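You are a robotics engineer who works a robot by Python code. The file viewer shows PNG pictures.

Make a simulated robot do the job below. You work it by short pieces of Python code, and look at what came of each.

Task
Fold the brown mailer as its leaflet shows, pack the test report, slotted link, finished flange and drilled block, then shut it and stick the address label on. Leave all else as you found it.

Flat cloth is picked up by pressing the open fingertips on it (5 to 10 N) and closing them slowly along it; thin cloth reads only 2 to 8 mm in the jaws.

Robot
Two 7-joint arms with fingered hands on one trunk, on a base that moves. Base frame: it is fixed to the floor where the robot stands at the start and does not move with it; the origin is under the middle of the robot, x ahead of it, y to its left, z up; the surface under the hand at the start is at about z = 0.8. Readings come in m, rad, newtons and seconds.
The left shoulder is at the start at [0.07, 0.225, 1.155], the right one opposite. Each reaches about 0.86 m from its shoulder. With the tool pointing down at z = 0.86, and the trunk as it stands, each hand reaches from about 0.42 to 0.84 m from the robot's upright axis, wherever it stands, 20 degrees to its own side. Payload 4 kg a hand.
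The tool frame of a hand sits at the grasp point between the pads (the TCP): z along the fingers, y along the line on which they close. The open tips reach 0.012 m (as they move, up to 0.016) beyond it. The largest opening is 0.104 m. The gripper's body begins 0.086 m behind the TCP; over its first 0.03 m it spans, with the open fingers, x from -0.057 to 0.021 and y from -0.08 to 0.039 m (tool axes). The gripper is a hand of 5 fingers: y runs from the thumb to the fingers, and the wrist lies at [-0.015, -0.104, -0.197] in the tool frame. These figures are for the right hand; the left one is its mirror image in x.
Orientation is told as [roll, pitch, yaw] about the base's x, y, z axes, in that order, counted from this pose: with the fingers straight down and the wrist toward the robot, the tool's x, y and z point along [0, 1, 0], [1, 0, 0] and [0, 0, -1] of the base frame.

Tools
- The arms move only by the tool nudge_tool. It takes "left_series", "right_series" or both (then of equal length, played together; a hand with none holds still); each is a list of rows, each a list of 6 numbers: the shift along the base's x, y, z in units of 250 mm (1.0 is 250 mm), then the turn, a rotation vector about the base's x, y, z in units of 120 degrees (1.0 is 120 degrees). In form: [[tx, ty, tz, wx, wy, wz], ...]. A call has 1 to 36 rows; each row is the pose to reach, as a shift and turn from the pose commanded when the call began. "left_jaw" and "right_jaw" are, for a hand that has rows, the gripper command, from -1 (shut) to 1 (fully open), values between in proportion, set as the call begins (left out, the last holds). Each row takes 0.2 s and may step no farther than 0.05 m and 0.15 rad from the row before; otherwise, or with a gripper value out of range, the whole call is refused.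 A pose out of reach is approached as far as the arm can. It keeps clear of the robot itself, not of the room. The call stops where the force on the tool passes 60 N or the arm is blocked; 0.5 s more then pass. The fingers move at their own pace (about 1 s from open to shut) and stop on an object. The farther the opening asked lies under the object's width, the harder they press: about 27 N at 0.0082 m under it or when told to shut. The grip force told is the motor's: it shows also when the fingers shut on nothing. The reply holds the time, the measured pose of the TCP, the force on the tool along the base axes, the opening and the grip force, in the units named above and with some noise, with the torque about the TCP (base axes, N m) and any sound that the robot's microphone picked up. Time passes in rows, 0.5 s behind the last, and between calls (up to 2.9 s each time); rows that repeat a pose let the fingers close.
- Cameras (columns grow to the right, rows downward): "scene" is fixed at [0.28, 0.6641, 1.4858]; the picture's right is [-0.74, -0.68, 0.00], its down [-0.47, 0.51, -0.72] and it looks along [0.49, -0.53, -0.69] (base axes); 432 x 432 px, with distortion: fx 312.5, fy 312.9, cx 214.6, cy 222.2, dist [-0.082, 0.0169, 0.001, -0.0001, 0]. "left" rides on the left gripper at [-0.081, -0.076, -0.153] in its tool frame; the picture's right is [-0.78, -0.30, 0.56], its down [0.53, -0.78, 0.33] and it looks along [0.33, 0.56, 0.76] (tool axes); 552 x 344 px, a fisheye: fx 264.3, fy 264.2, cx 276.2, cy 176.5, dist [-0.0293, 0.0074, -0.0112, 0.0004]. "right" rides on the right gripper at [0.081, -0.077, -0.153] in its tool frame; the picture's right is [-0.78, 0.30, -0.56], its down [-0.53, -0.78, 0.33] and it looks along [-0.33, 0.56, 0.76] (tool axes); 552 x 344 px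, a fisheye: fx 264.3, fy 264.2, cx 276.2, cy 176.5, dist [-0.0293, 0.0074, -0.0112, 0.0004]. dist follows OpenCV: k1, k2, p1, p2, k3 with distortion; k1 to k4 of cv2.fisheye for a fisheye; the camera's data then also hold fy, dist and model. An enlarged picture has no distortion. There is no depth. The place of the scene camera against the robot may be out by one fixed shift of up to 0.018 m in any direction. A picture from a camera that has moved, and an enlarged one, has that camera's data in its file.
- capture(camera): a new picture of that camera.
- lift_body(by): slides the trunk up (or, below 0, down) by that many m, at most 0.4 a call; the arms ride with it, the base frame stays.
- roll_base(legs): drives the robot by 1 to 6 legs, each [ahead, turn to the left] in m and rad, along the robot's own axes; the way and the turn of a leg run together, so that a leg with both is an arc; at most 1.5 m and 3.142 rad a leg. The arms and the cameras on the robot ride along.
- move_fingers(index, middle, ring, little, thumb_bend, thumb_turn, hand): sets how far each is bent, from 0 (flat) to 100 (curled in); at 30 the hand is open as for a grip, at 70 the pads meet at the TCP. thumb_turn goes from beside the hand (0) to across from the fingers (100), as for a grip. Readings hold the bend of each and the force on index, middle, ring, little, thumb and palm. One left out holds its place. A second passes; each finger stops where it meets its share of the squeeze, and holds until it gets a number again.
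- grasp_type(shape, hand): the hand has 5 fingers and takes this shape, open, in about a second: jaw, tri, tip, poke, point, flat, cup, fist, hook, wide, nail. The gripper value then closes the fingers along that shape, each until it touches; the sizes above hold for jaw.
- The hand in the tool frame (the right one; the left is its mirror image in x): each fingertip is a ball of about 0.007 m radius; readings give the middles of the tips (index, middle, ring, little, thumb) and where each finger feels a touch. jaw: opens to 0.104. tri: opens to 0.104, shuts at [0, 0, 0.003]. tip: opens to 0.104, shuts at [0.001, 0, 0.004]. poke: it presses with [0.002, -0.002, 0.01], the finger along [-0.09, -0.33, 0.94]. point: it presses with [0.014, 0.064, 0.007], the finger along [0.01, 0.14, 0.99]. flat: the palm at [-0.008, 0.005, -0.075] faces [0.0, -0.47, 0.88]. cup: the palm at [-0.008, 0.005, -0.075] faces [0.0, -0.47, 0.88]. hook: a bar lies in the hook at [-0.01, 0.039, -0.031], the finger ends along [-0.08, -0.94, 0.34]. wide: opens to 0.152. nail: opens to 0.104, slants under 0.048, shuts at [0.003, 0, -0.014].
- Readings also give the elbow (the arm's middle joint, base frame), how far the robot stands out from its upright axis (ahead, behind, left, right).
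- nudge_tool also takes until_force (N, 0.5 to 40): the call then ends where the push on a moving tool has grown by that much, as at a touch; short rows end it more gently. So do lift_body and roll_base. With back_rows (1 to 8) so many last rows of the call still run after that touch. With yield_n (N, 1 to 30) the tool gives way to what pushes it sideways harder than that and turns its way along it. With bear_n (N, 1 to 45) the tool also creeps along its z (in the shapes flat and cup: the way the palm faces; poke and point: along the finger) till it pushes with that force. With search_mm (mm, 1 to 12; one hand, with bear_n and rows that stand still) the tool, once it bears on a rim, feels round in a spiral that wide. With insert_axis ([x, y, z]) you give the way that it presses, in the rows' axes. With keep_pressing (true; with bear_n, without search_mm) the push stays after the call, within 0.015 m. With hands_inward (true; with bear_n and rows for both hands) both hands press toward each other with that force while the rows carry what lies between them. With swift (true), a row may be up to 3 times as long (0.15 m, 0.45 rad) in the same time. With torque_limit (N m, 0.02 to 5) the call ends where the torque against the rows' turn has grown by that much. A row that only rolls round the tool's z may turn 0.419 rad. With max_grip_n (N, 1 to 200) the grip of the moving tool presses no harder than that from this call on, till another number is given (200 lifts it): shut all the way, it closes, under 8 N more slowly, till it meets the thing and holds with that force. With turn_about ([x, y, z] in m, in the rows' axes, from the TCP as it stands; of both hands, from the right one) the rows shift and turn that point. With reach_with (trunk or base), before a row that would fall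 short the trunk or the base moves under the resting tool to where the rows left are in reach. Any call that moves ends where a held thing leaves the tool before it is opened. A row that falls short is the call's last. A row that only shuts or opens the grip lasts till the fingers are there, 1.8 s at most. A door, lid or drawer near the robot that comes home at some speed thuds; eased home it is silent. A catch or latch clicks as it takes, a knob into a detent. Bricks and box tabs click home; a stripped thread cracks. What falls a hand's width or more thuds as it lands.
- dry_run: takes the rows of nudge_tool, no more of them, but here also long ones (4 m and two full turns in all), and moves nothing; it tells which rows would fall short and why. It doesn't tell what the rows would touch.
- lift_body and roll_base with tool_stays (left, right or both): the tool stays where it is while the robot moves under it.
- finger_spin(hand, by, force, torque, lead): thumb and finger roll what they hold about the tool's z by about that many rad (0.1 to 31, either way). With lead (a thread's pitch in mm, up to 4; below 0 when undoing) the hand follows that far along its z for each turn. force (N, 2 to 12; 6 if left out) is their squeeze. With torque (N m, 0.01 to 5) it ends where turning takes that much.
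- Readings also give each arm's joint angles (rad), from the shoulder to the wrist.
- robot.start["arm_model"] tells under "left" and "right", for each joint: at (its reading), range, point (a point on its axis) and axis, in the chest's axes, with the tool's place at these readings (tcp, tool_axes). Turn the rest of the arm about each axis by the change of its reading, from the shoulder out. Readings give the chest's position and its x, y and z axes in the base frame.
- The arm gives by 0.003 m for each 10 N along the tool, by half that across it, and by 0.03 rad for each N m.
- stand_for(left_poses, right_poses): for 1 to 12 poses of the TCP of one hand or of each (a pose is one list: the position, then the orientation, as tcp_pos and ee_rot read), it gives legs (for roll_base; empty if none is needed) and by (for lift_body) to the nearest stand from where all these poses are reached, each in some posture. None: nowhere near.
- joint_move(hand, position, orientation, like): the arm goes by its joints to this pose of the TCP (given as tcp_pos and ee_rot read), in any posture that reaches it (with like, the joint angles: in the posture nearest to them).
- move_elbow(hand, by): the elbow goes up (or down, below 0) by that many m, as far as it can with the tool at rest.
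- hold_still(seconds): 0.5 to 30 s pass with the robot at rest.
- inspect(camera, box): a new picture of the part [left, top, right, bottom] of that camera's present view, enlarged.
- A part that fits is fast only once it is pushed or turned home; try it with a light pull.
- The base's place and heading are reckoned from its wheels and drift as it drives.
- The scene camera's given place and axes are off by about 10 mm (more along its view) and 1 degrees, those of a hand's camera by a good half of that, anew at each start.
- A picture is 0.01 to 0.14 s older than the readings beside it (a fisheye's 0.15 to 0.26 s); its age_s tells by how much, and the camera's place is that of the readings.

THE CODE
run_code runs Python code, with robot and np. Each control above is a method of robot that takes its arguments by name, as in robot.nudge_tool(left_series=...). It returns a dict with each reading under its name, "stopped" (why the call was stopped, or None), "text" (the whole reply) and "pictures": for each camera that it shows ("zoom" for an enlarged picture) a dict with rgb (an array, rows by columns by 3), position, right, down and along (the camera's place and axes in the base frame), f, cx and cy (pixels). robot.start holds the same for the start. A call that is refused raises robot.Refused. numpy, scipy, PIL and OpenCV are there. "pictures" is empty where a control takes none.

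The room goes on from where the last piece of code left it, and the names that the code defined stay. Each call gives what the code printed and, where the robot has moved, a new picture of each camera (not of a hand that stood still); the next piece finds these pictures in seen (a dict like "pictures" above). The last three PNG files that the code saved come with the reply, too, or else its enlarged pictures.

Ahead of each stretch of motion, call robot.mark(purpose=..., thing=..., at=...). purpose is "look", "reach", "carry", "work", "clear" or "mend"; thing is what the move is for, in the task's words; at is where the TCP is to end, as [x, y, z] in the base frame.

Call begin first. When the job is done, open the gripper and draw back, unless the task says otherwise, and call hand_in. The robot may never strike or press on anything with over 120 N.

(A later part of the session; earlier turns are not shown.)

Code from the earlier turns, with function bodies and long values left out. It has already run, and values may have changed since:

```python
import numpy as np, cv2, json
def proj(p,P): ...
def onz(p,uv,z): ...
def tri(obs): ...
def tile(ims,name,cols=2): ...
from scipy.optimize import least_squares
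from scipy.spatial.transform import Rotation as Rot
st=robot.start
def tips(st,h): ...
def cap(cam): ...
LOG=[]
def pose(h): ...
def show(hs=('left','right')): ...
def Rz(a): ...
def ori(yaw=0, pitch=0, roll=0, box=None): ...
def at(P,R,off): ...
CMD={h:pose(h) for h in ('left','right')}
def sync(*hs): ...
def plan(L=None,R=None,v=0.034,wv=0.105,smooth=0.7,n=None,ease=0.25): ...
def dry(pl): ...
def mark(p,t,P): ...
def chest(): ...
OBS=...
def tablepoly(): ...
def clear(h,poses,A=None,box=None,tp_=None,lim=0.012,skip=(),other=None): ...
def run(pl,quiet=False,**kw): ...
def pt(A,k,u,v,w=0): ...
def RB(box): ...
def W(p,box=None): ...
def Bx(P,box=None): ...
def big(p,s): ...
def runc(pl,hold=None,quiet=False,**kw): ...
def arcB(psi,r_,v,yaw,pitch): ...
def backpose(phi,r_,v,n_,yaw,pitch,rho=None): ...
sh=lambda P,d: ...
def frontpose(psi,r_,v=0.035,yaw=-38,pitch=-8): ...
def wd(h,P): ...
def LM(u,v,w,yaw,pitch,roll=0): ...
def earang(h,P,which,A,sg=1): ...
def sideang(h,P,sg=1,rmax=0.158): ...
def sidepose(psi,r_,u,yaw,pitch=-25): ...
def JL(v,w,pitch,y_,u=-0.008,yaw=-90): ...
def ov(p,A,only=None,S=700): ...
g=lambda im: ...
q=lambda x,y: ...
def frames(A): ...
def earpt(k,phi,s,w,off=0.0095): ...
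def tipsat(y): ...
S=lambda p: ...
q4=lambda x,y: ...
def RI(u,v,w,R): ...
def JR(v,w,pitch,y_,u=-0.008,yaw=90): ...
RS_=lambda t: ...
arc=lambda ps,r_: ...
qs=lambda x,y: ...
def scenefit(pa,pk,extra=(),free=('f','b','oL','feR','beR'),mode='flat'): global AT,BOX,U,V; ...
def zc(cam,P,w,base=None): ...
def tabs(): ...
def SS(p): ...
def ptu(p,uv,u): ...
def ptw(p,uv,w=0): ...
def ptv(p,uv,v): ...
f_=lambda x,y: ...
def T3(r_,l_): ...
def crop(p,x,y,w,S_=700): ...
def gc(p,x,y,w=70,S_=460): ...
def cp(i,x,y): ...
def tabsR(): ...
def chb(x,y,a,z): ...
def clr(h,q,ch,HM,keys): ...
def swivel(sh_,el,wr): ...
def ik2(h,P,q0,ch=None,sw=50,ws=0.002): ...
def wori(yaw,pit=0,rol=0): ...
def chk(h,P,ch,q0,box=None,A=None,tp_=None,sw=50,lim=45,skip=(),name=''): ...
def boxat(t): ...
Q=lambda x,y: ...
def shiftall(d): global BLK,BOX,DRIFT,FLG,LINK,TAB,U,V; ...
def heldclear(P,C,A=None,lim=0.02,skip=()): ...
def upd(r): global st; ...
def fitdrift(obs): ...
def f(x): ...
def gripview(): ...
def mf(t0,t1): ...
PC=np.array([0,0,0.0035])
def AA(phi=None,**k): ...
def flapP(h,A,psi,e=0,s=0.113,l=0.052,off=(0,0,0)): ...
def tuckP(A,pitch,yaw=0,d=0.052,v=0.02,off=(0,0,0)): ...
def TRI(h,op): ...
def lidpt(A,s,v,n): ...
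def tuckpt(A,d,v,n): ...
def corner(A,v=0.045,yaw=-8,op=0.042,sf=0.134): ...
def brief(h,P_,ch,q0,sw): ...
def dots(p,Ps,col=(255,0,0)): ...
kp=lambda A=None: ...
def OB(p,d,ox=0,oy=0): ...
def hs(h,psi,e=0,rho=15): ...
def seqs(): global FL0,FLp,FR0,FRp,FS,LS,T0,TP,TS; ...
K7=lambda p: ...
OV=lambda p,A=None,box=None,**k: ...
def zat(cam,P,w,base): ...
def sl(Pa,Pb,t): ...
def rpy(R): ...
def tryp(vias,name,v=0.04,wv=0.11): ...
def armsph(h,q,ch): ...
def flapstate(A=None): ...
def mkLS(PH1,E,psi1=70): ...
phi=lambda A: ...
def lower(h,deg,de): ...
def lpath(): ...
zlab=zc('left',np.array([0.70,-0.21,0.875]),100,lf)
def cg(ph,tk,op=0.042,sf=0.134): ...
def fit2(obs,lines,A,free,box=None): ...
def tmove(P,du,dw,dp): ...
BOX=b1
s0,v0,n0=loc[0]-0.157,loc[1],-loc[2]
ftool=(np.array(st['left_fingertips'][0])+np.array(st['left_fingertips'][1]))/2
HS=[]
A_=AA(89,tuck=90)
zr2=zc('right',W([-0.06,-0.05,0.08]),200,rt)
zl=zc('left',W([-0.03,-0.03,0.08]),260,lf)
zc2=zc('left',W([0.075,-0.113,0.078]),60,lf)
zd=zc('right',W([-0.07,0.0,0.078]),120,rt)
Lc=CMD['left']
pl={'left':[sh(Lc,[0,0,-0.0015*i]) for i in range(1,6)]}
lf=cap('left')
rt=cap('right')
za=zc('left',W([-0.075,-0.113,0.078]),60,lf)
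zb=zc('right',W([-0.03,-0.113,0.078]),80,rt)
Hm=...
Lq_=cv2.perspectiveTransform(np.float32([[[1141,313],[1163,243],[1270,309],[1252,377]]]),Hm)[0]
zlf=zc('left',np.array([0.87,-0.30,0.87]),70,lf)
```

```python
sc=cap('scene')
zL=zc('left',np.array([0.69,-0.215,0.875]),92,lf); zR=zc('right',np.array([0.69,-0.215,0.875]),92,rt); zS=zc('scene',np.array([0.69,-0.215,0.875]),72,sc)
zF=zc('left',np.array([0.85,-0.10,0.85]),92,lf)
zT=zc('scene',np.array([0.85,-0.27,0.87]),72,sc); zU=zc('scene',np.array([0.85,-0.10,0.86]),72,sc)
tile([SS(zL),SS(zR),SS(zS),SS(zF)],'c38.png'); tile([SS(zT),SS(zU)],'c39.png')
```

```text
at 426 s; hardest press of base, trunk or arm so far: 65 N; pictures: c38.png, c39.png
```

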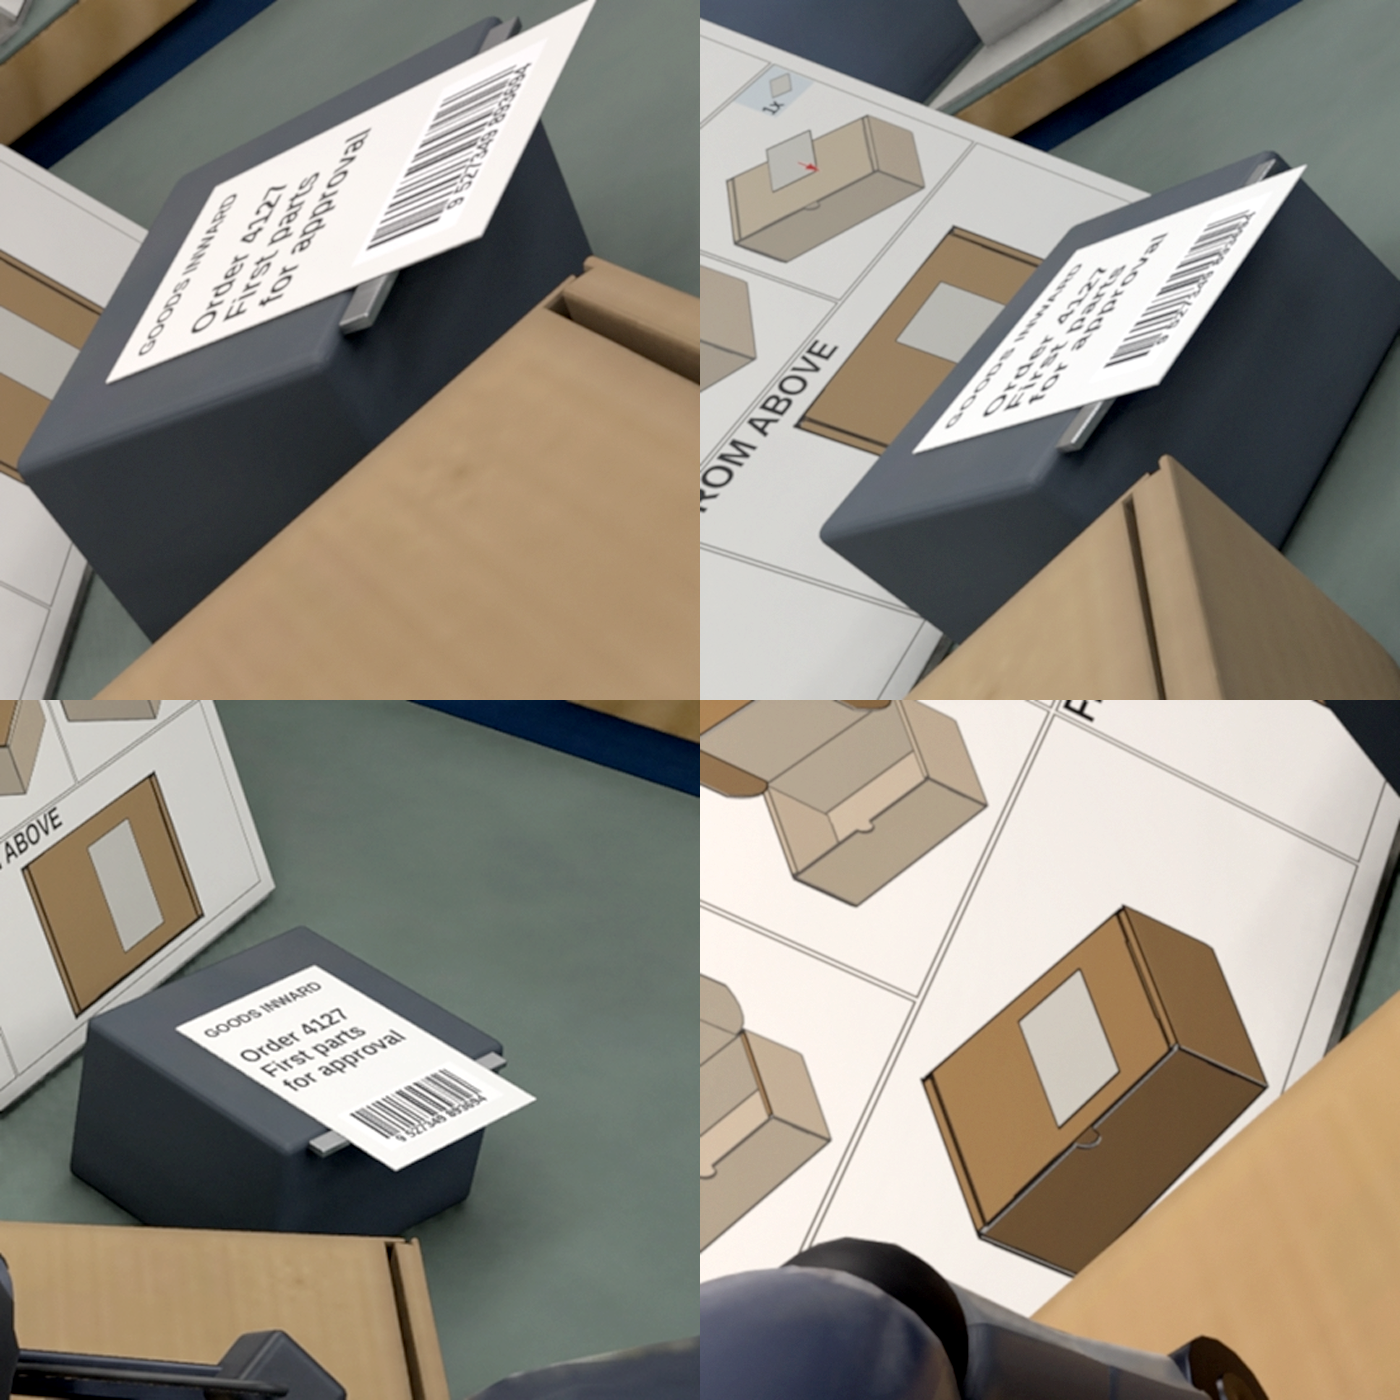

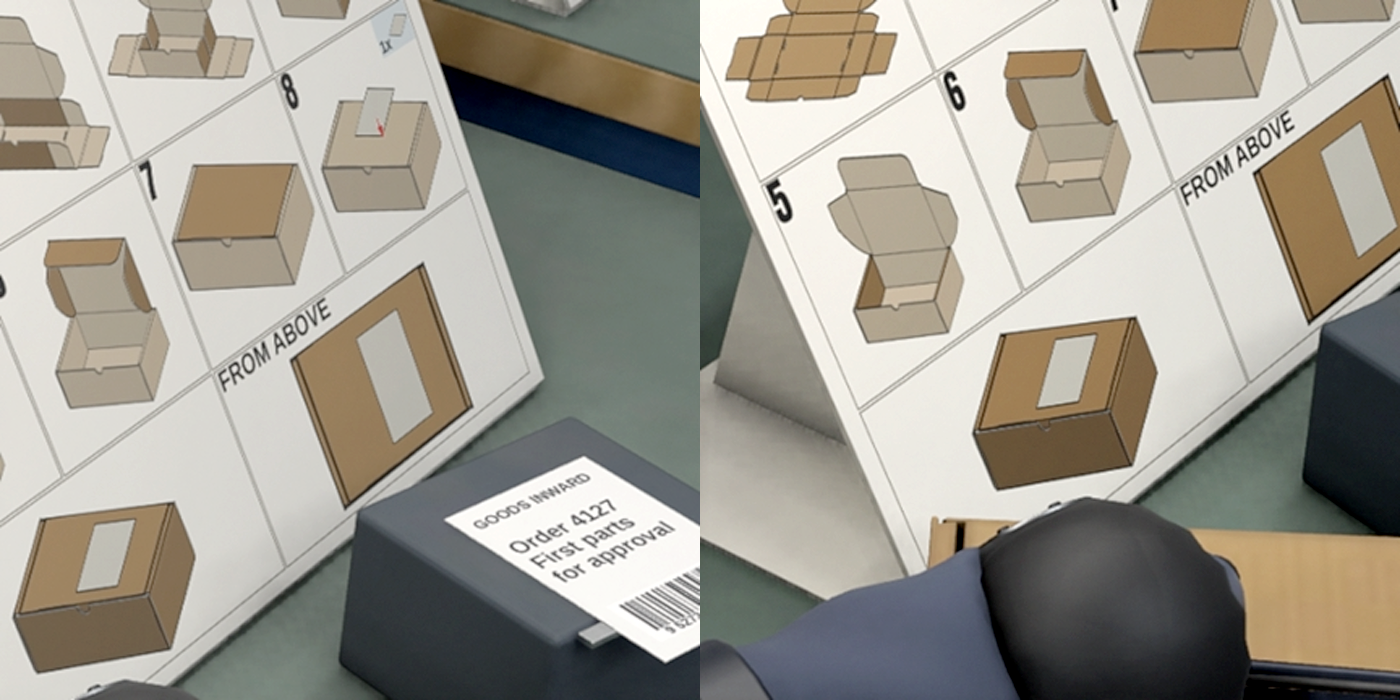

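```python
BQ=np.float32([[0.081,0.1265],[0.081,-0.1265],[-0.081,-0.1265],[-0.081,0.1265]])
for bx,lb in (([[922,1079],[1124,906],[1178,1046],[979,1235]],[[1019,1021],[1079,968],[1119,1071],[1059,1128]]),([[291,360],[423,263],[473,406],[345,508]],[[357,338],[397,308],[433,413],[394,443]]),([[22,868],[154,772],[204,915],[77,1017]],[[88,847],[127,817],[164,922],[125,952]])):
    Hm=cv2.getPerspectiveTransform(np.float32(bx),BQ); L_=cv2.perspectiveTransform(np.float32([lb]),Hm)[0]; print(L_.round(4).tolist(),L_.mean(0).round(4))
LO={'fl':[(zL,q(106,382)),(zR,q(213,452)),(zlab,q(147,464))],'fr':[(zL,q(216,186)),(zR,q(352,254)),(zlab,q(213,254))],'nr':[(zR,q(606,165)),(zlab,q(570,187)),(zL,q(597,-3))],'nl':[(zL,q(482,237)),(zR,q(459,385)),(zlab,q(497,436))]}
LAB={}
for k,o in LO.items():
    X,e=tri(o); LAB[k]=X; print(k,X.round(4),[list(map(float,a)) for a in e],[onz(*a,0.875).round(4).tolist() for a in o])
print(np.linalg.norm(LAB['fl']-LAB['fr']),np.linalg.norm(LAB['nl']-LAB['nr']),np.linalg.norm(LAB['fl']-LAB['nl']),np.linalg.norm(LAB['fr']-LAB['nr']))
X,e=tri([(zL,q(366,322)),(zR,q(378,446)),(zlab,q(402,483))]); print('bar front-left',X.round(4),e)
X,e=tri([(zL,q(587,259)),(zR,q(466,457))]); print('box back right',X.round(4),Bx(X).round(4),e)
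```

```text
[[0.060100000351667404, 0.01979999989271164], [0.0608999989926815, -0.057100001722574234], [-0.05559999868273735, -0.05790000036358833], [-0.056299999356269836, 0.01979999989271164]] [ 0.0023 -0.0188]
[[0.057999998331069946, 0.017100000753998756], [0.05820000171661377, -0.060600001364946365], [-0.05900000035762787, -0.05889999866485596], [-0.05829999968409538, 0.017999999225139618]] [-0.0003 -0.0211]
[[0.05770000070333481, 0.01810000091791153], [0.05869999900460243, -0.058400001376867294], [-0.058800000697374344, -0.05810000002384186], [-0.057999998331069946, 0.01940000057220459]] [-0.0001 -0.0197]
fl [ 0.7547 -0.1905  0.8744] [[-1.1, 2.8], [-0.9, -0.5], [1.6, -1.8]] [[0.7538, -0.1906, 0.875], [0.7521, -0.1887, 0.875], [0.755, -0.1893, 0.875]]
fr [ 0.7347 -0.2558  0.8805] [[-7.9, -2.6], [4.5, -1.0], [3.0, 3.1]] [[0.7372, -0.2646, 0.875], [0.7534, -0.2703, 0.875], [0.7395, -0.2643, 0.875]]
nr [ 0.6271 -0.2411  0.8743] [[0.0, -0.1], [2.4, -1.7], [-2.8, 2.6]] [[0.6259, -0.2396, 0.875], [0.6278, -0.2401, 0.875], [0.626, -0.2399, 0.875]]
nl [ 0.6434 -0.1666  0.8736] [[-2.1, 3.9], [-0.8, -0.5], [2.5, -2.2]] [[0.642, -0.1651, 0.875], [0.64, -0.1638, 0.875], [0.6438, -0.1649, 0.875]]
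0.06854616403424339 0.07624668121798152 0.11389524450687191 0.10877163718893432
bar front-left [ 0.6704 -0.1608  0.8714] [array([0.1, 2.8]), array([-1.1, -0.9]), array([ 0.8, -1.2])]
box back right [ 0.614  -0.1295  0.879 ] [ 0.0816 -0.1266  0.0774] [array([0.8, 2.2]), array([-0.9, -1.6])]
at 426 s; hardest press of base, trunk or arm so far: 65 N; pictures: none, as the robot has not moved
```

```python
ZL=0.8745; LA=np.radians(-12.4); Ld=np.array([np.cos(LA),np.sin(LA),0]); Ln=np.array([-Ld[1],Ld[0],0]); NE=np.array([0.6345,-0.2028,ZL])
OBS['label']=np.array([NE+Ln*0.038,NE-Ln*0.038,NE-Ln*0.038+Ld*0.1145,NE+Ln*0.038+Ld*0.1145])
for k in ('stand','standside'): OBS[k]=OBS[k]+[0.005,-0.003,0]
OBS['standfront']=np.array([OBS['stand'][0],OBS['stand'][3],OBS['stand'][3]*[1,1,0]+[0,0,0.8],OBS['stand'][0]*[1,1,0]+[0,0,0.8]])
AT=AA(90,tuck=90)
PK=at(NE+Ld*0.0135,wori(-12.4,-70),PC); PKp=sh(PK,-Ld*0.045)
ch=chest(); c2=(ch[0]+[0,0,-0.075],ch[1]); qq=np.array(st['right_joint angles'])
PLc=at(W([-0.042,-0.02,0.077+0.03]),ori(0,-68),PC)
for nm,P,op in (('pre',PKp,0.036),('pick',PK,0.036),('up',sh(PK,[-0.03,0.007,0.07]),0.0),('place',PLc,0.0),('placeopen',PLc,0.02)):
    qq=chk('right',P,c2,qq,A=AT,sw=45,tp_=TRI('right',op),name=nm,lim=35)
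LW=(W([0.03,0.06,0.14]),ori(-55,0)); LP=(W([0.04,-0.02,0.088]),ori(-55,0)); qq=np.array(st['left_joint angles'])
for nm,P in (('wait',LW),('press',LP)):
    qq=chk('left',P,c2,qq,A=AT,sw=35,tp_=TRI('left',0.0),name=nm,lim=60); print('   ',clear('left',[P],None,tp_=TRI('left',0.0),other=[PLc]))
rt=cap('right'); tp=tablepoly(); E=[tp[0]+(tp[3]-tp[0])*t for t in np.linspace(0.4,1,13)]
tile([dots(rt,E+list(OBS['stand'])),dots(lf,E+list(OBS['stand']))],'c40.png')
```

```text
pre err 0.0 0.0 d 0.58 sw -45 el [0.13 0.   0.92] [ 0.62  0.37 -0.67  1.    0.05  0.58  0.62] {'label': (25, 'index3')}
pick err 0.0 0.0 d 0.61 sw -45 el [ 0.18 -0.    0.94] [ 0.76  0.26 -0.75  0.75  0.09  0.66  0.59] {'stand': (20, 'index3'), 'label': (16, 'thumb3'), 'standfront': (20, 'index3'), 'table': (27, 'wrist')}
up err 0.0 0.0 d 0.555 sw -45 el [ 0.13 -0.01  0.93] [ 0.67  0.42 -0.66  1.17 -0.    0.39  0.73] {}
place err 0.0 0.0 d 0.477 sw -45 el [0.19 0.06 0.89] [ 0.6   0.12 -1.36  1.59  1.93  1.4  -1.56] {'f': (12, 'thumb2'), 'lid': (11, 'thumb2'), 'tuck': (11, 'thumb2')}
placeopen err 0.0 0.0 d 0.477 sw -45 el [0.19 0.06 0.89] [ 0.61  0.12 -1.36  1.59  1.93  1.4  -1.56] {'f': (2, 'thumb2'), 'lid': (0, 'thumb2'), 'tuck': (1, 'thumb2')}
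wait err 0.0 0.0 d 0.534 sw 35 el [0.68 0.38 1.  ] [ 0.99  0.34 -0.51  1.3   1.06 -1.52 -0.53] {'lid': (52, 'index3')}
    {}
press err 0.0 0.0 d 0.55 sw 35 el [0.64 0.35 0.99] [ 0.96  0.2  -0.62  1.21  0.96 -1.37 -0.48] {'b': (19, 'middle2'), 'lid': (0, 'index3')}
    {'hand': (np.float64(37.4), 'thumb1-index3', 0)}
at 426 s; hardest press of base, trunk or arm so far: 65 N; pictures: c40.png
```

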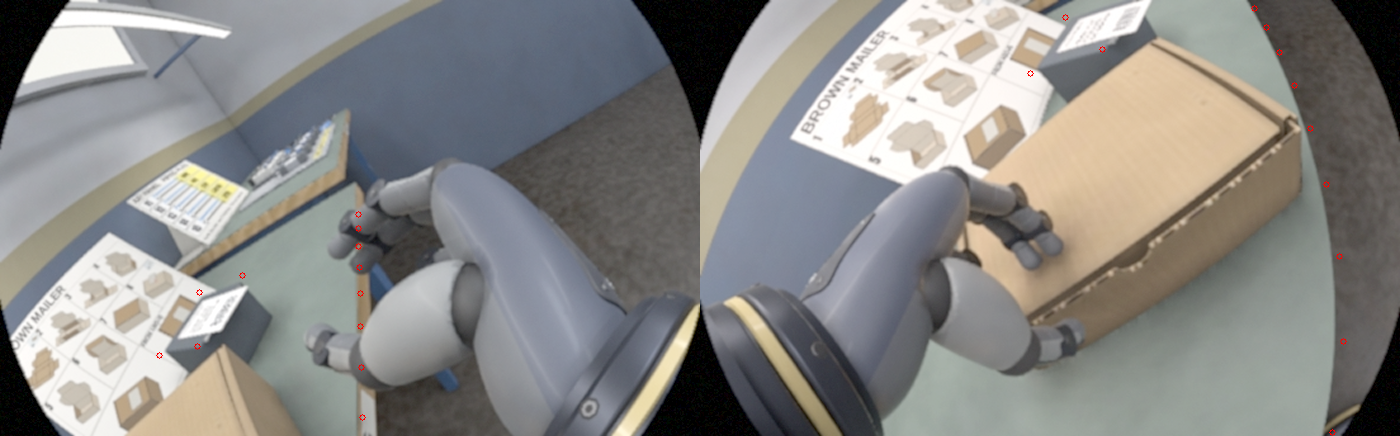

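```python
UP=np.array([0,0,0.075]); sync('left')
Lc=CMD['left']; Rc=CMD['right']
pl=plan(L=[sh(Lc,[0,0,0.03]),sh(LW,UP)],R=[(np.array([0.535,-0.17,0.948]),sl(Rc,PKp,0.75)),sh(PKp,UP)],ease=0.4); print(len(pl['left']))
print(clear('right',pl['right'],AT,lim=0.04),clear('left',pl['left'][2:],AT,lim=0.03))
ch=chest(); qq=np.array(st['right_joint angles'])
for P in pl['right'][::3]: qq=chk('right',P,ch,qq,A=AT,sw=40,lim=40)
r=dry(pl); assert 'every row' in r['text']
mark('reach','address label',PK[0])
runc(pl,left_jaw=-0.92,right_jaw=2*0.036/0.104-1); print(st['left_elbow'],st['right_elbow'])
lf=cap('left'); rt=cap('right'); sc=cap('scene')
zl=zc('left',W([0,-0.03,0.08]),260,lf); zR=zc('right',NE+Ld*0.04,130,rt)
tile([SS(zl),dots(zR,OBS['label']),OV(zl,only=('lid','f','sR','sL')),SS(zc('scene',W([0,0,0.06]),130,sc))],'c41.png')
```

```text
14
{} {'f': (np.float64(29.7), 'thumb3', 0)}
 err 0.0 0.0 d 0.394 sw -40 el [0.   0.08 0.95] [ 0.14  0.54 -0.94  1.94  2.01  1.25 -0.38] {}
 err 0.0 0.0 d 0.427 sw -40 el [0.   0.09 0.94] [ 0.11  0.5  -0.78  1.81  1.81  0.94 -0.43] {}
 err 0.0 0.0 d 0.472 sw -40 el [0.03 0.08 0.94] [ 0.17  0.46 -0.62  1.61  1.39  0.58 -0.29] {}
 err 0.0 0.0 d 0.521 sw -40 el [0.06 0.05 0.95] [ 0.32  0.42 -0.53  1.37  0.57  0.43  0.29] {}
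 err 0.0 0.0 d 0.569 sw -40 el [0.12 0.02 0.98] [ 0.53  0.36 -0.57  1.09  0.    0.53  0.65] {}
DRY every row is in reach
left fingertips at the last pose, as now bent (base frame): [[0.713, 0.003, 1.012], [0.73, -0.002, 1.012], [0.755, 0.025, 1.074], [0.765, 0.022, 1.08], [0.736, 0.052, 1.012]]
right fingertips at the last pose, as now bent (base frame): [[0.615, -0.19, 0.973], [0.611, -0.207, 0.973], [0.543, -0.209, 0.963], [0.534, -0.218, 0.964], [0.595, -0.195, 0.925]]
NOTE ['hardest press of base, trunk or arm so far: 65 N', 'stops so far: 1']
t 429.1 stopped None
left [0.7285, 0.0265, 1.0161] [   0.2    0.2 -107.3] F [-0.1, -0.1, 0.5] T [0.01, -0.03, 0.0] ff [0.1, 0.0, 0.0, 0.0, 0.0, 0.1] op 0.0048 q [1.234, 0.564, -1.061, 1.302, 1.456, -1.203, -0.422]
right [0.6015, -0.1958, 0.9522] [  0.6 -70.1 -13.1] F [-1.7, 0.9, 0.3] T [0.01, -0.01, -0.01] ff [0.0, 0.0, 0.0, 0.0, 0.0, 0.1] op 0.036 q [0.969, 0.536, -1.52, 1.0, 1.126, 0.794, 0.12]
[0.7248, 0.4227, 1.1516] [0.1326, -0.0613, 1.0719]
at 429 s; hardest press of base, trunk or arm so far: 65 N; pictures: scene, right, left, c41.png
```

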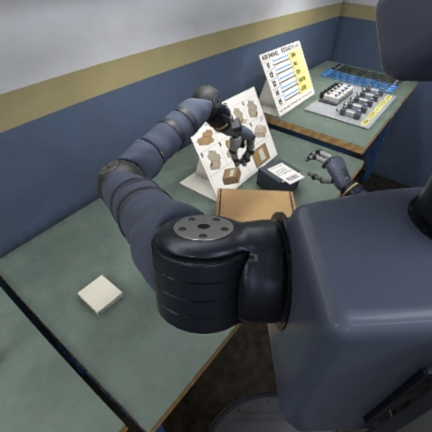

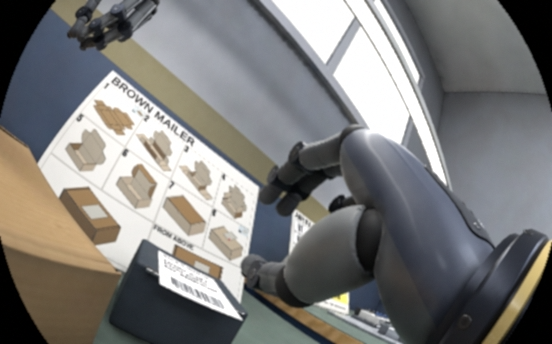

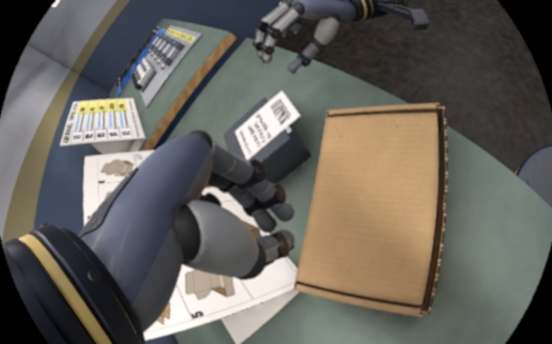

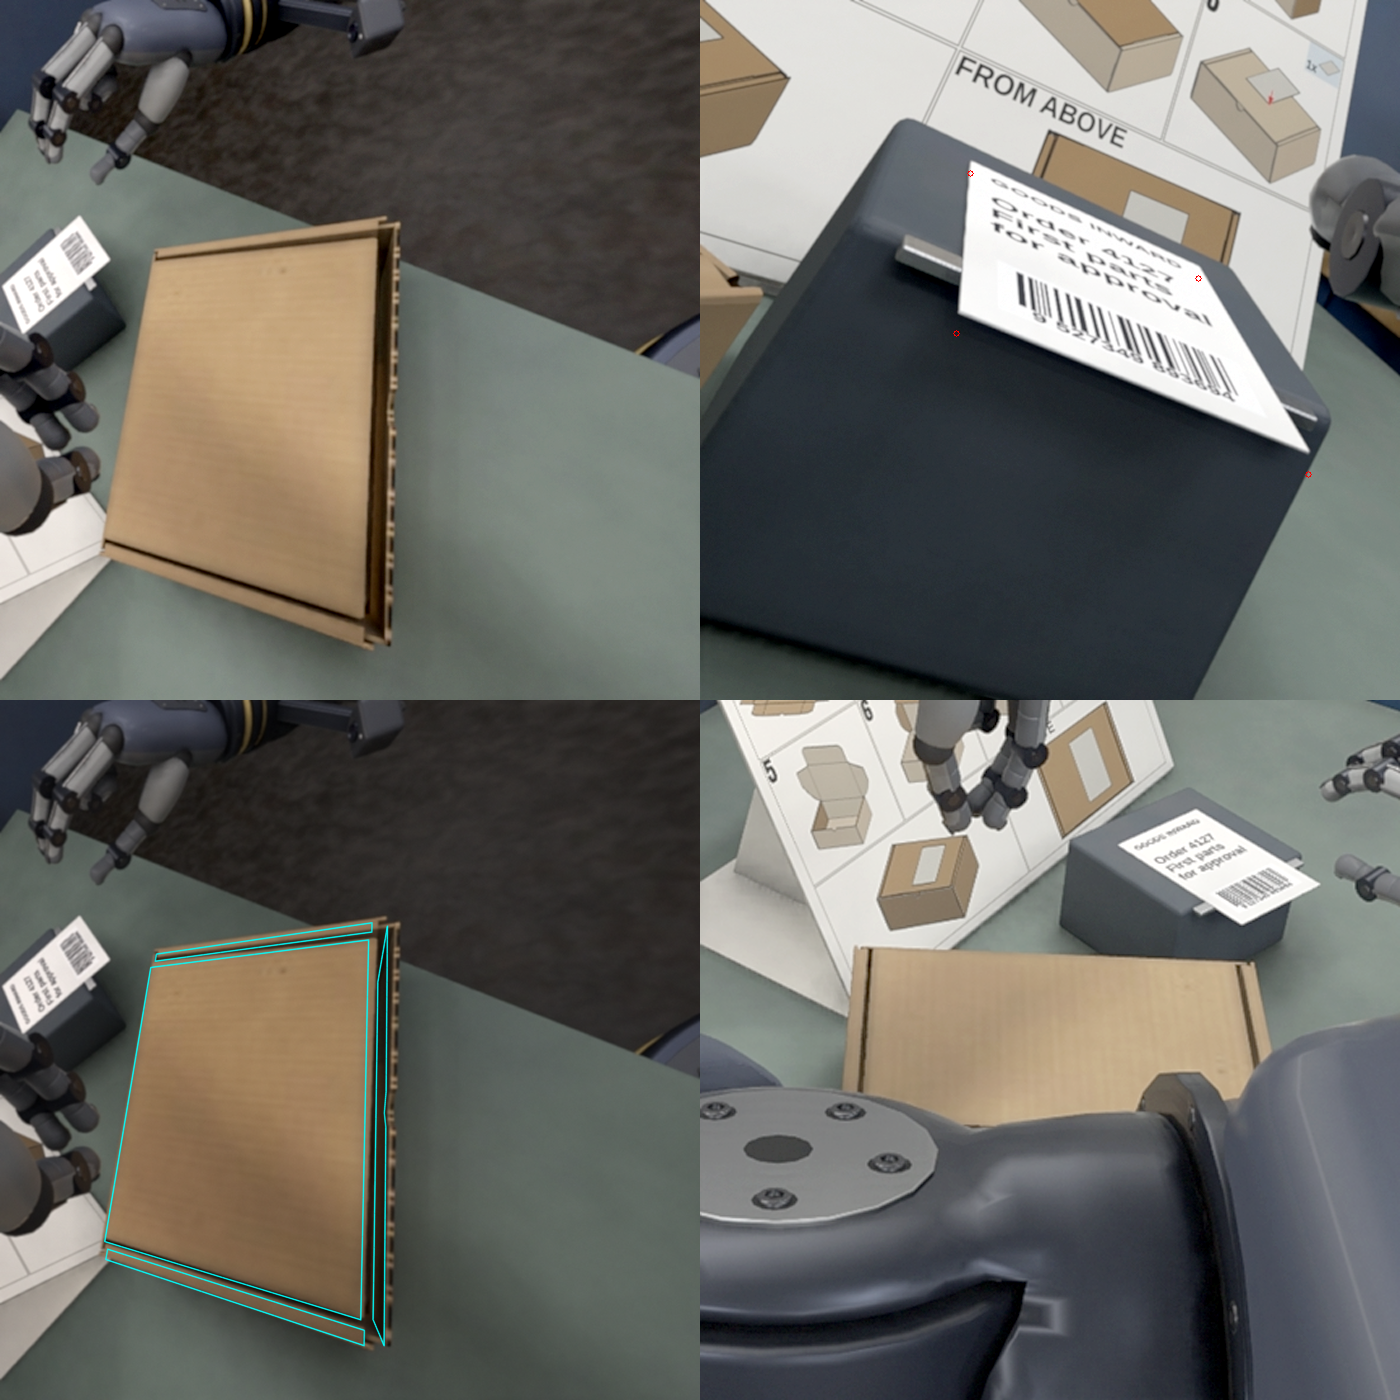

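```python
zL2=zc('left',NE+Ld*0.05,92,lf); zB=zc('left',W([0,0,0.08]),240,lf); zR2=zc('right',W([0.02,-0.1,0.08]),150,rt)
tile([SS(zL2),SS(zR),SS(zB),SS(zR2)],'c42.png')
```

```text
at 429 s; hardest press of base, trunk or arm so far: 65 N; pictures: c42.png
```

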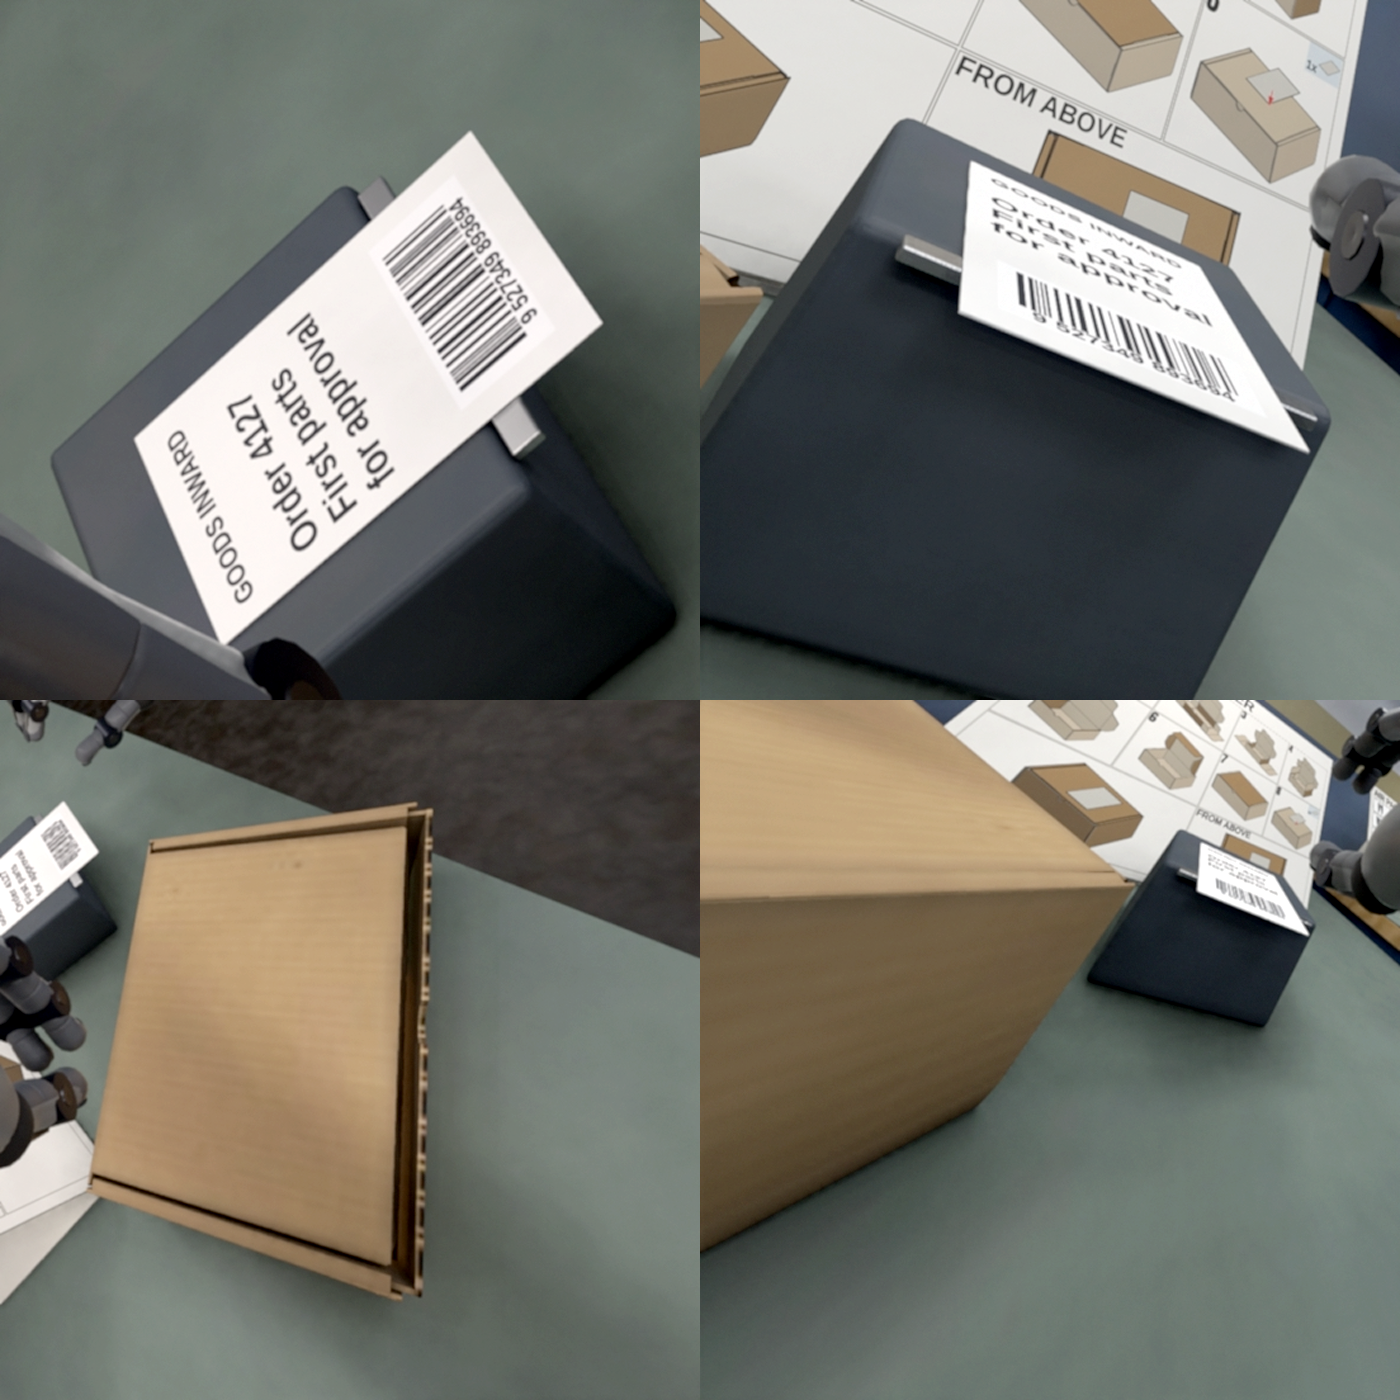

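```python
LO={'fl':[(zL2,q(225,643)),(zR,q(271,161))],'fr':[(zL2,q(134,439)),(zR,q(501,268))],'nr':[(zL2,q(470,131)),(zR,q(609,453))],'nl':[(zL2,q(602,323)),(zR,q(258,314))]}
for k,o in LO.items():
    X,e=tri(o); LAB[k]=X; print(k,X.round(4),[list(map(float,a)) for a in e],[onz(*a,0.876).round(4).tolist() for a in o])
# label pose from the right camera alone, by its known size
def labpose(p,uvs,x0,sz=(0.1143,0.0762)):
    Q=np.array([[sz[0],sz[1]/2,0],[sz[0],-sz[1]/2,0],[0,-sz[1]/2,0],[0,sz[1]/2,0]])
    def f(x):
        P=x[:3]+Q@Rot.from_euler('xyz',x[3:]).as_matrix().T
        return np.concatenate([proj(pp,P[i])-uv for pp,i,uv in uvs])
    s=least_squares(f,x0); print('fit',s.x[:3].round(4),np.degrees(s.x[3:]).round(1),s.fun.round(1)); return s.x
x0=np.r_[NE,0,0,LA]
labpose(None,[(zR,i,LO[k][1][1]) for i,k in enumerate(('fl','fr','nr','nl'))],x0)
labpose(None,[(zL2,i,LO[k][0][1]) for i,k in enumerate(('fl','fr','nr','nl'))],x0)
for nm,uv,z in (('lid BR',(151,153),0.8795),('lid FR',(407,126),0.8795),('lid FL',(391,565),0.8795),('lid BL',(93,475),0.8795),('fr',(431,110),0.879),('fl',(419,595),0.879),('oR f',(415,104),0.881),('oL f',(401,599),0.881),('oR b',(152,140),0.881),('oL b',(90,490),0.881)):
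    print(nm,Bx(onz(zB,q(*uv),z)).round(4))
print(Bx(tri([(zB,q(152,140)),(zR2,q(432,181))])[0]))
```

```text
fl [ 0.7494 -0.1867  0.8784] [[-0.8, -0.8], [-1.1, 0.4]] [[0.75, -0.1887, 0.876], [0.7616, -0.1912, 0.876]]
fr [ 0.7341 -0.2606  0.8781] [[-1.0, -1.3], [-1.3, 0.6]] [[0.7346, -0.2625, 0.876], [0.7452, -0.268, 0.876]]
nr [ 0.6237 -0.235   0.8791] [[-0.4, -0.7], [-0.9, 0.5]] [[0.6233, -0.2383, 0.876], [0.6323, -0.2429, 0.876]]
nl [ 0.64   -0.1626  0.8782] [[-0.9, -0.9], [-1.9, 0.7]] [[0.6398, -0.1642, 0.876], [0.6471, -0.1658, 0.876]]
fit [ 0.6361 -0.2018  0.8773] [ -0.4   0.  -12.6] [ 0.3  0.8 -0.5 -0.9  0.2  0.5 -0.1 -0.4]
fit [ 0.6312 -0.2045  0.8729] [ -0.2  -0.1 -12.3] [-0.3  0.9  0.5 -1.1 -0.5  0.7  0.3 -0.6]
lid BR [ 0.0751 -0.1176  0.0779]
lid FR [-0.08   -0.1127  0.0779]
lid FL [-0.0765  0.1115  0.0779]
lid BL [0.0785 0.1116 0.0779]
fr [-0.0907 -0.1212  0.0774]
fl [-0.0865  0.1199  0.0774]
oR f [-0.0835 -0.1253  0.0794]
oL f [-0.0803  0.1234  0.0794]
oR b [ 0.0753 -0.1278  0.0794]
oL b [0.078  0.1204 0.0794]
[ 0.07430464 -0.1261553   0.0830701 ]
at 429 s; hardest press of base, trunk or arm so far: 65 N; pictures: none, as the robot has not moved
```

```python
NE=np.array([0.635,-0.2015,0.8765]); LA=np.radians(-12.5); Ld=np.array([np.cos(LA),np.sin(LA),0]); Ln=np.array([-Ld[1],Ld[0],0])
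OBS['label']=np.array([NE+Ln*0.038,NE-Ln*0.038,NE-Ln*0.038+Ld*0.1145,NE+Ln*0.038+Ld*0.1145])
PK=at(NE+Ld*0.0135,wori(-12.5,-70),PC)
print(clear('right',[sh(pose('right'),-UP*t) for t in (0.5,1,1.1)],AT,lim=0.04),clear('left',[sh(pose('left'),-UP*1.1)],AT,lim=0.06))
mark('reach','address label',PK[0])
upd(robot.lift_body(by=-0.075)); show(); sync(); print(st['left_elbow'],st['right_elbow'],pose('right')[0]-PK[0])
lf=cap('left'); rt=cap('right'); zR=zc('right',NE+Ld*0.02,130,rt); zR2=zc('right',W([0.0,-0.1,0.08]),150,rt); zL2=zc('left',NE,130,lf)
tile([dots(zR,OBS['label']),SS(zR2),dots(zL2,list(OBS['label'])+list(tips(st,'right')[[0,1,4]]))],'c43.png')
```

```text
{'label': (np.float64(19.8), 'middle3', 2), 'table': (np.float64(30.1), 'thumb2', 2)} {'b': (np.float64(57.0), 'middle3', 0), 'lid': (np.float64(43.5), 'index3', 0)}
t 430.5 stopped None
left [0.7289, 0.0259, 0.9418] [ 2.000e-01  1.000e-01 -1.073e+02] F [-0.8, -0.5, -0.1] T [-0.01, -0.01, -0.01] ff [0.0, 0.0, 0.0, 0.0, 0.0, 0.0] op 0.0048 q [1.237, 0.564, -1.061, 1.304, 1.457, -1.206, -0.421]
right [0.6009, -0.1952, 0.8785] [  0.7 -70.1 -13.2] F [-1.3, 0.3, 0.1] T [-0.01, 0.02, -0.01] ff [0.0, 0.1, 0.0, 0.0, 0.1, 0.1] op 0.036 q [0.99, 0.541, -1.559, 1.011, 1.169, 0.805, 0.103]
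[0.7242, 0.423, 1.0781] [0.1348, -0.0637, 1.0017] [-0.04406903  0.00851008  0.00080293]
at 431 s; hardest press of base, trunk or arm so far: 65 N; pictures: scene, right, left, c43.png
```

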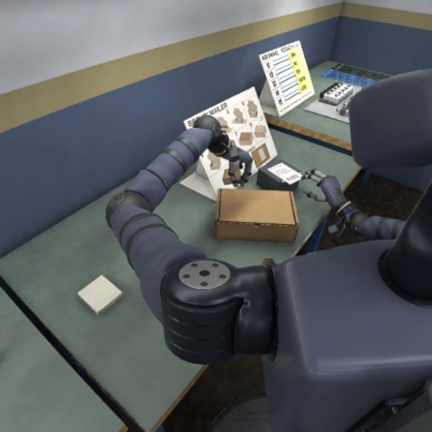

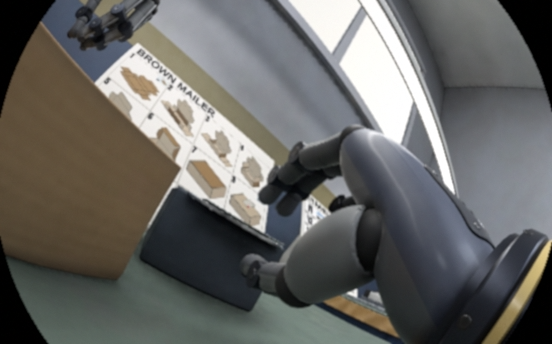

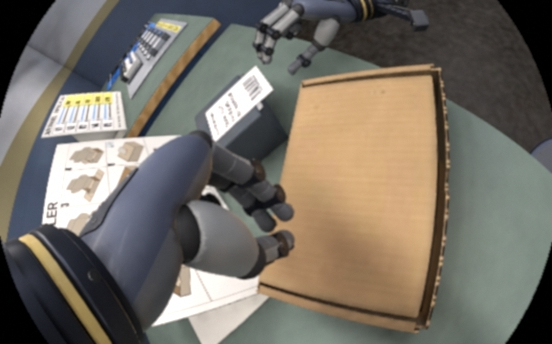

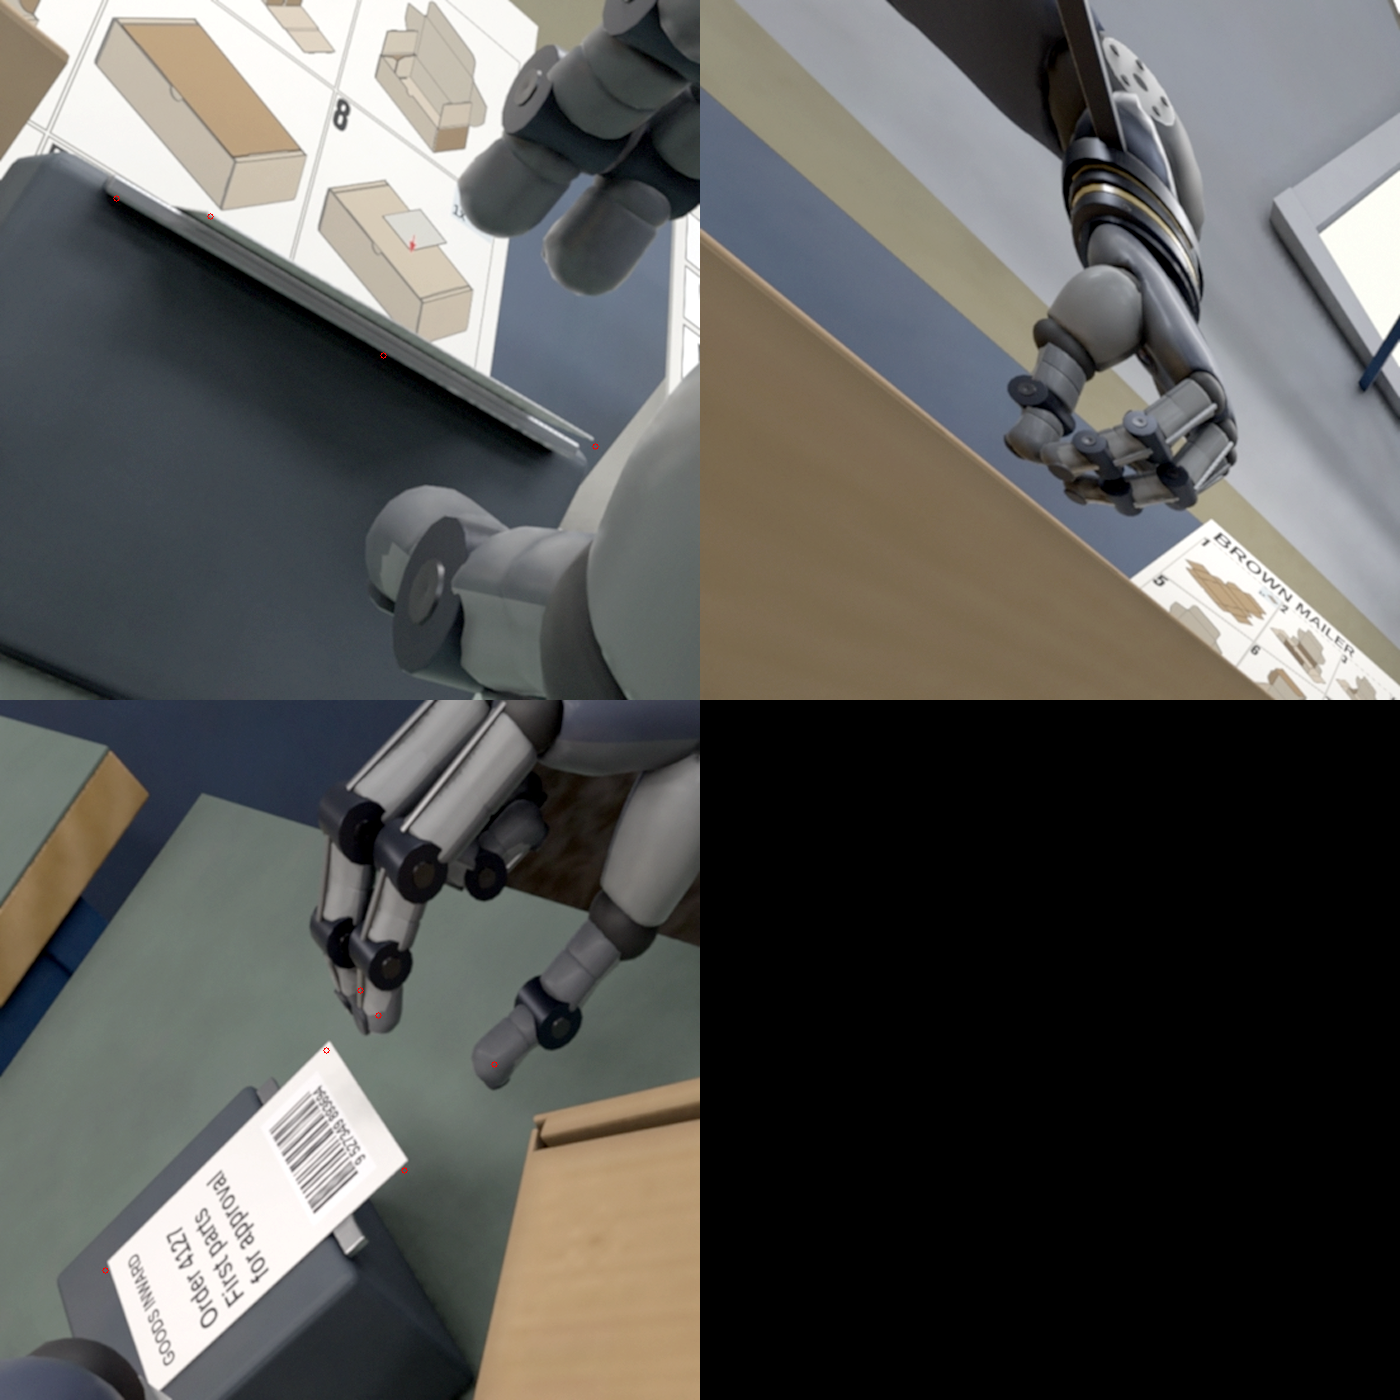

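```python
NE[2]=0.877; PK=at(NE+Ld*0.0145,wori(-12.5,-70),PC)
pl=plan(R=[PK],n=4); r=dry(pl); assert 'every row' in r['text']
mark('reach','address label',PK[0])
run(pl,right_jaw=2*0.022/0.104-1,quiet=True); print(pose('right')[0]-PK[0])
run({'right':[CMD['right']]*4},right_jaw=-1,max_grip_n=10); print(st['right_touch'],st['right_fingertips'],pose('right')[0]-PK[0])
lf=cap('left'); rt=cap('right'); zR=zc('right',NE+Ld*0.02,130,rt); zL2=zc('left',NE+Ld*0.03,110,lf)
tile([SS(zR),dots(zL2,list(OBS['label'])+list(tips(st,'right')[[0,1,4]]))],'c44.png')
```

```text
DRY every row is in reach
right fingertips at the last pose, as now bent (base frame): [[0.661, -0.199, 0.899], [0.657, -0.215, 0.899], [0.589, -0.217, 0.889], [0.579, -0.227, 0.891], [0.641, -0.203, 0.851]]
NOTE ['hardest press of base, trunk or arm so far: 65 N', 'stops so far: 1']
[-0.00104533 -0.00087348 -0.00079707]
NOTE ['hardest press of base, trunk or arm so far: 65 N', 'stops so far: 1']
t 433.6 stopped None
right [0.646, -0.2044, 0.878] [ -0.3 -69.9 -12.3] F [0.2, 0.9, 1.9] T [0.03, -0.06, 0.06] ff [6.6, 2.9, 0.0, 0.1, 7.8, 0.0] op 0.0001 q [1.031, 0.379, -1.581, 0.77, 1.117, 0.815, 0.213]
[[0.0081, 0.0009, 0.0062], [-0.0092, 0.0011, 0.0048], None, None, [-0.0003, -0.0005, -0.0002]] [[0.0085, 0.0052, 0.0048], [-0.0094, 0.0059, 0.0029], [-0.0248, -0.0074, -0.0627], [-0.0362, -0.0074, -0.068], [-0.0002, -0.0057, 0.0027]] [ 5.46714343e-05 -4.73479076e-04 -1.97070502e-04]
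at 434 s; hardest press of base, trunk or arm so far: 65 N; pictures: scene, right, c44.png
```

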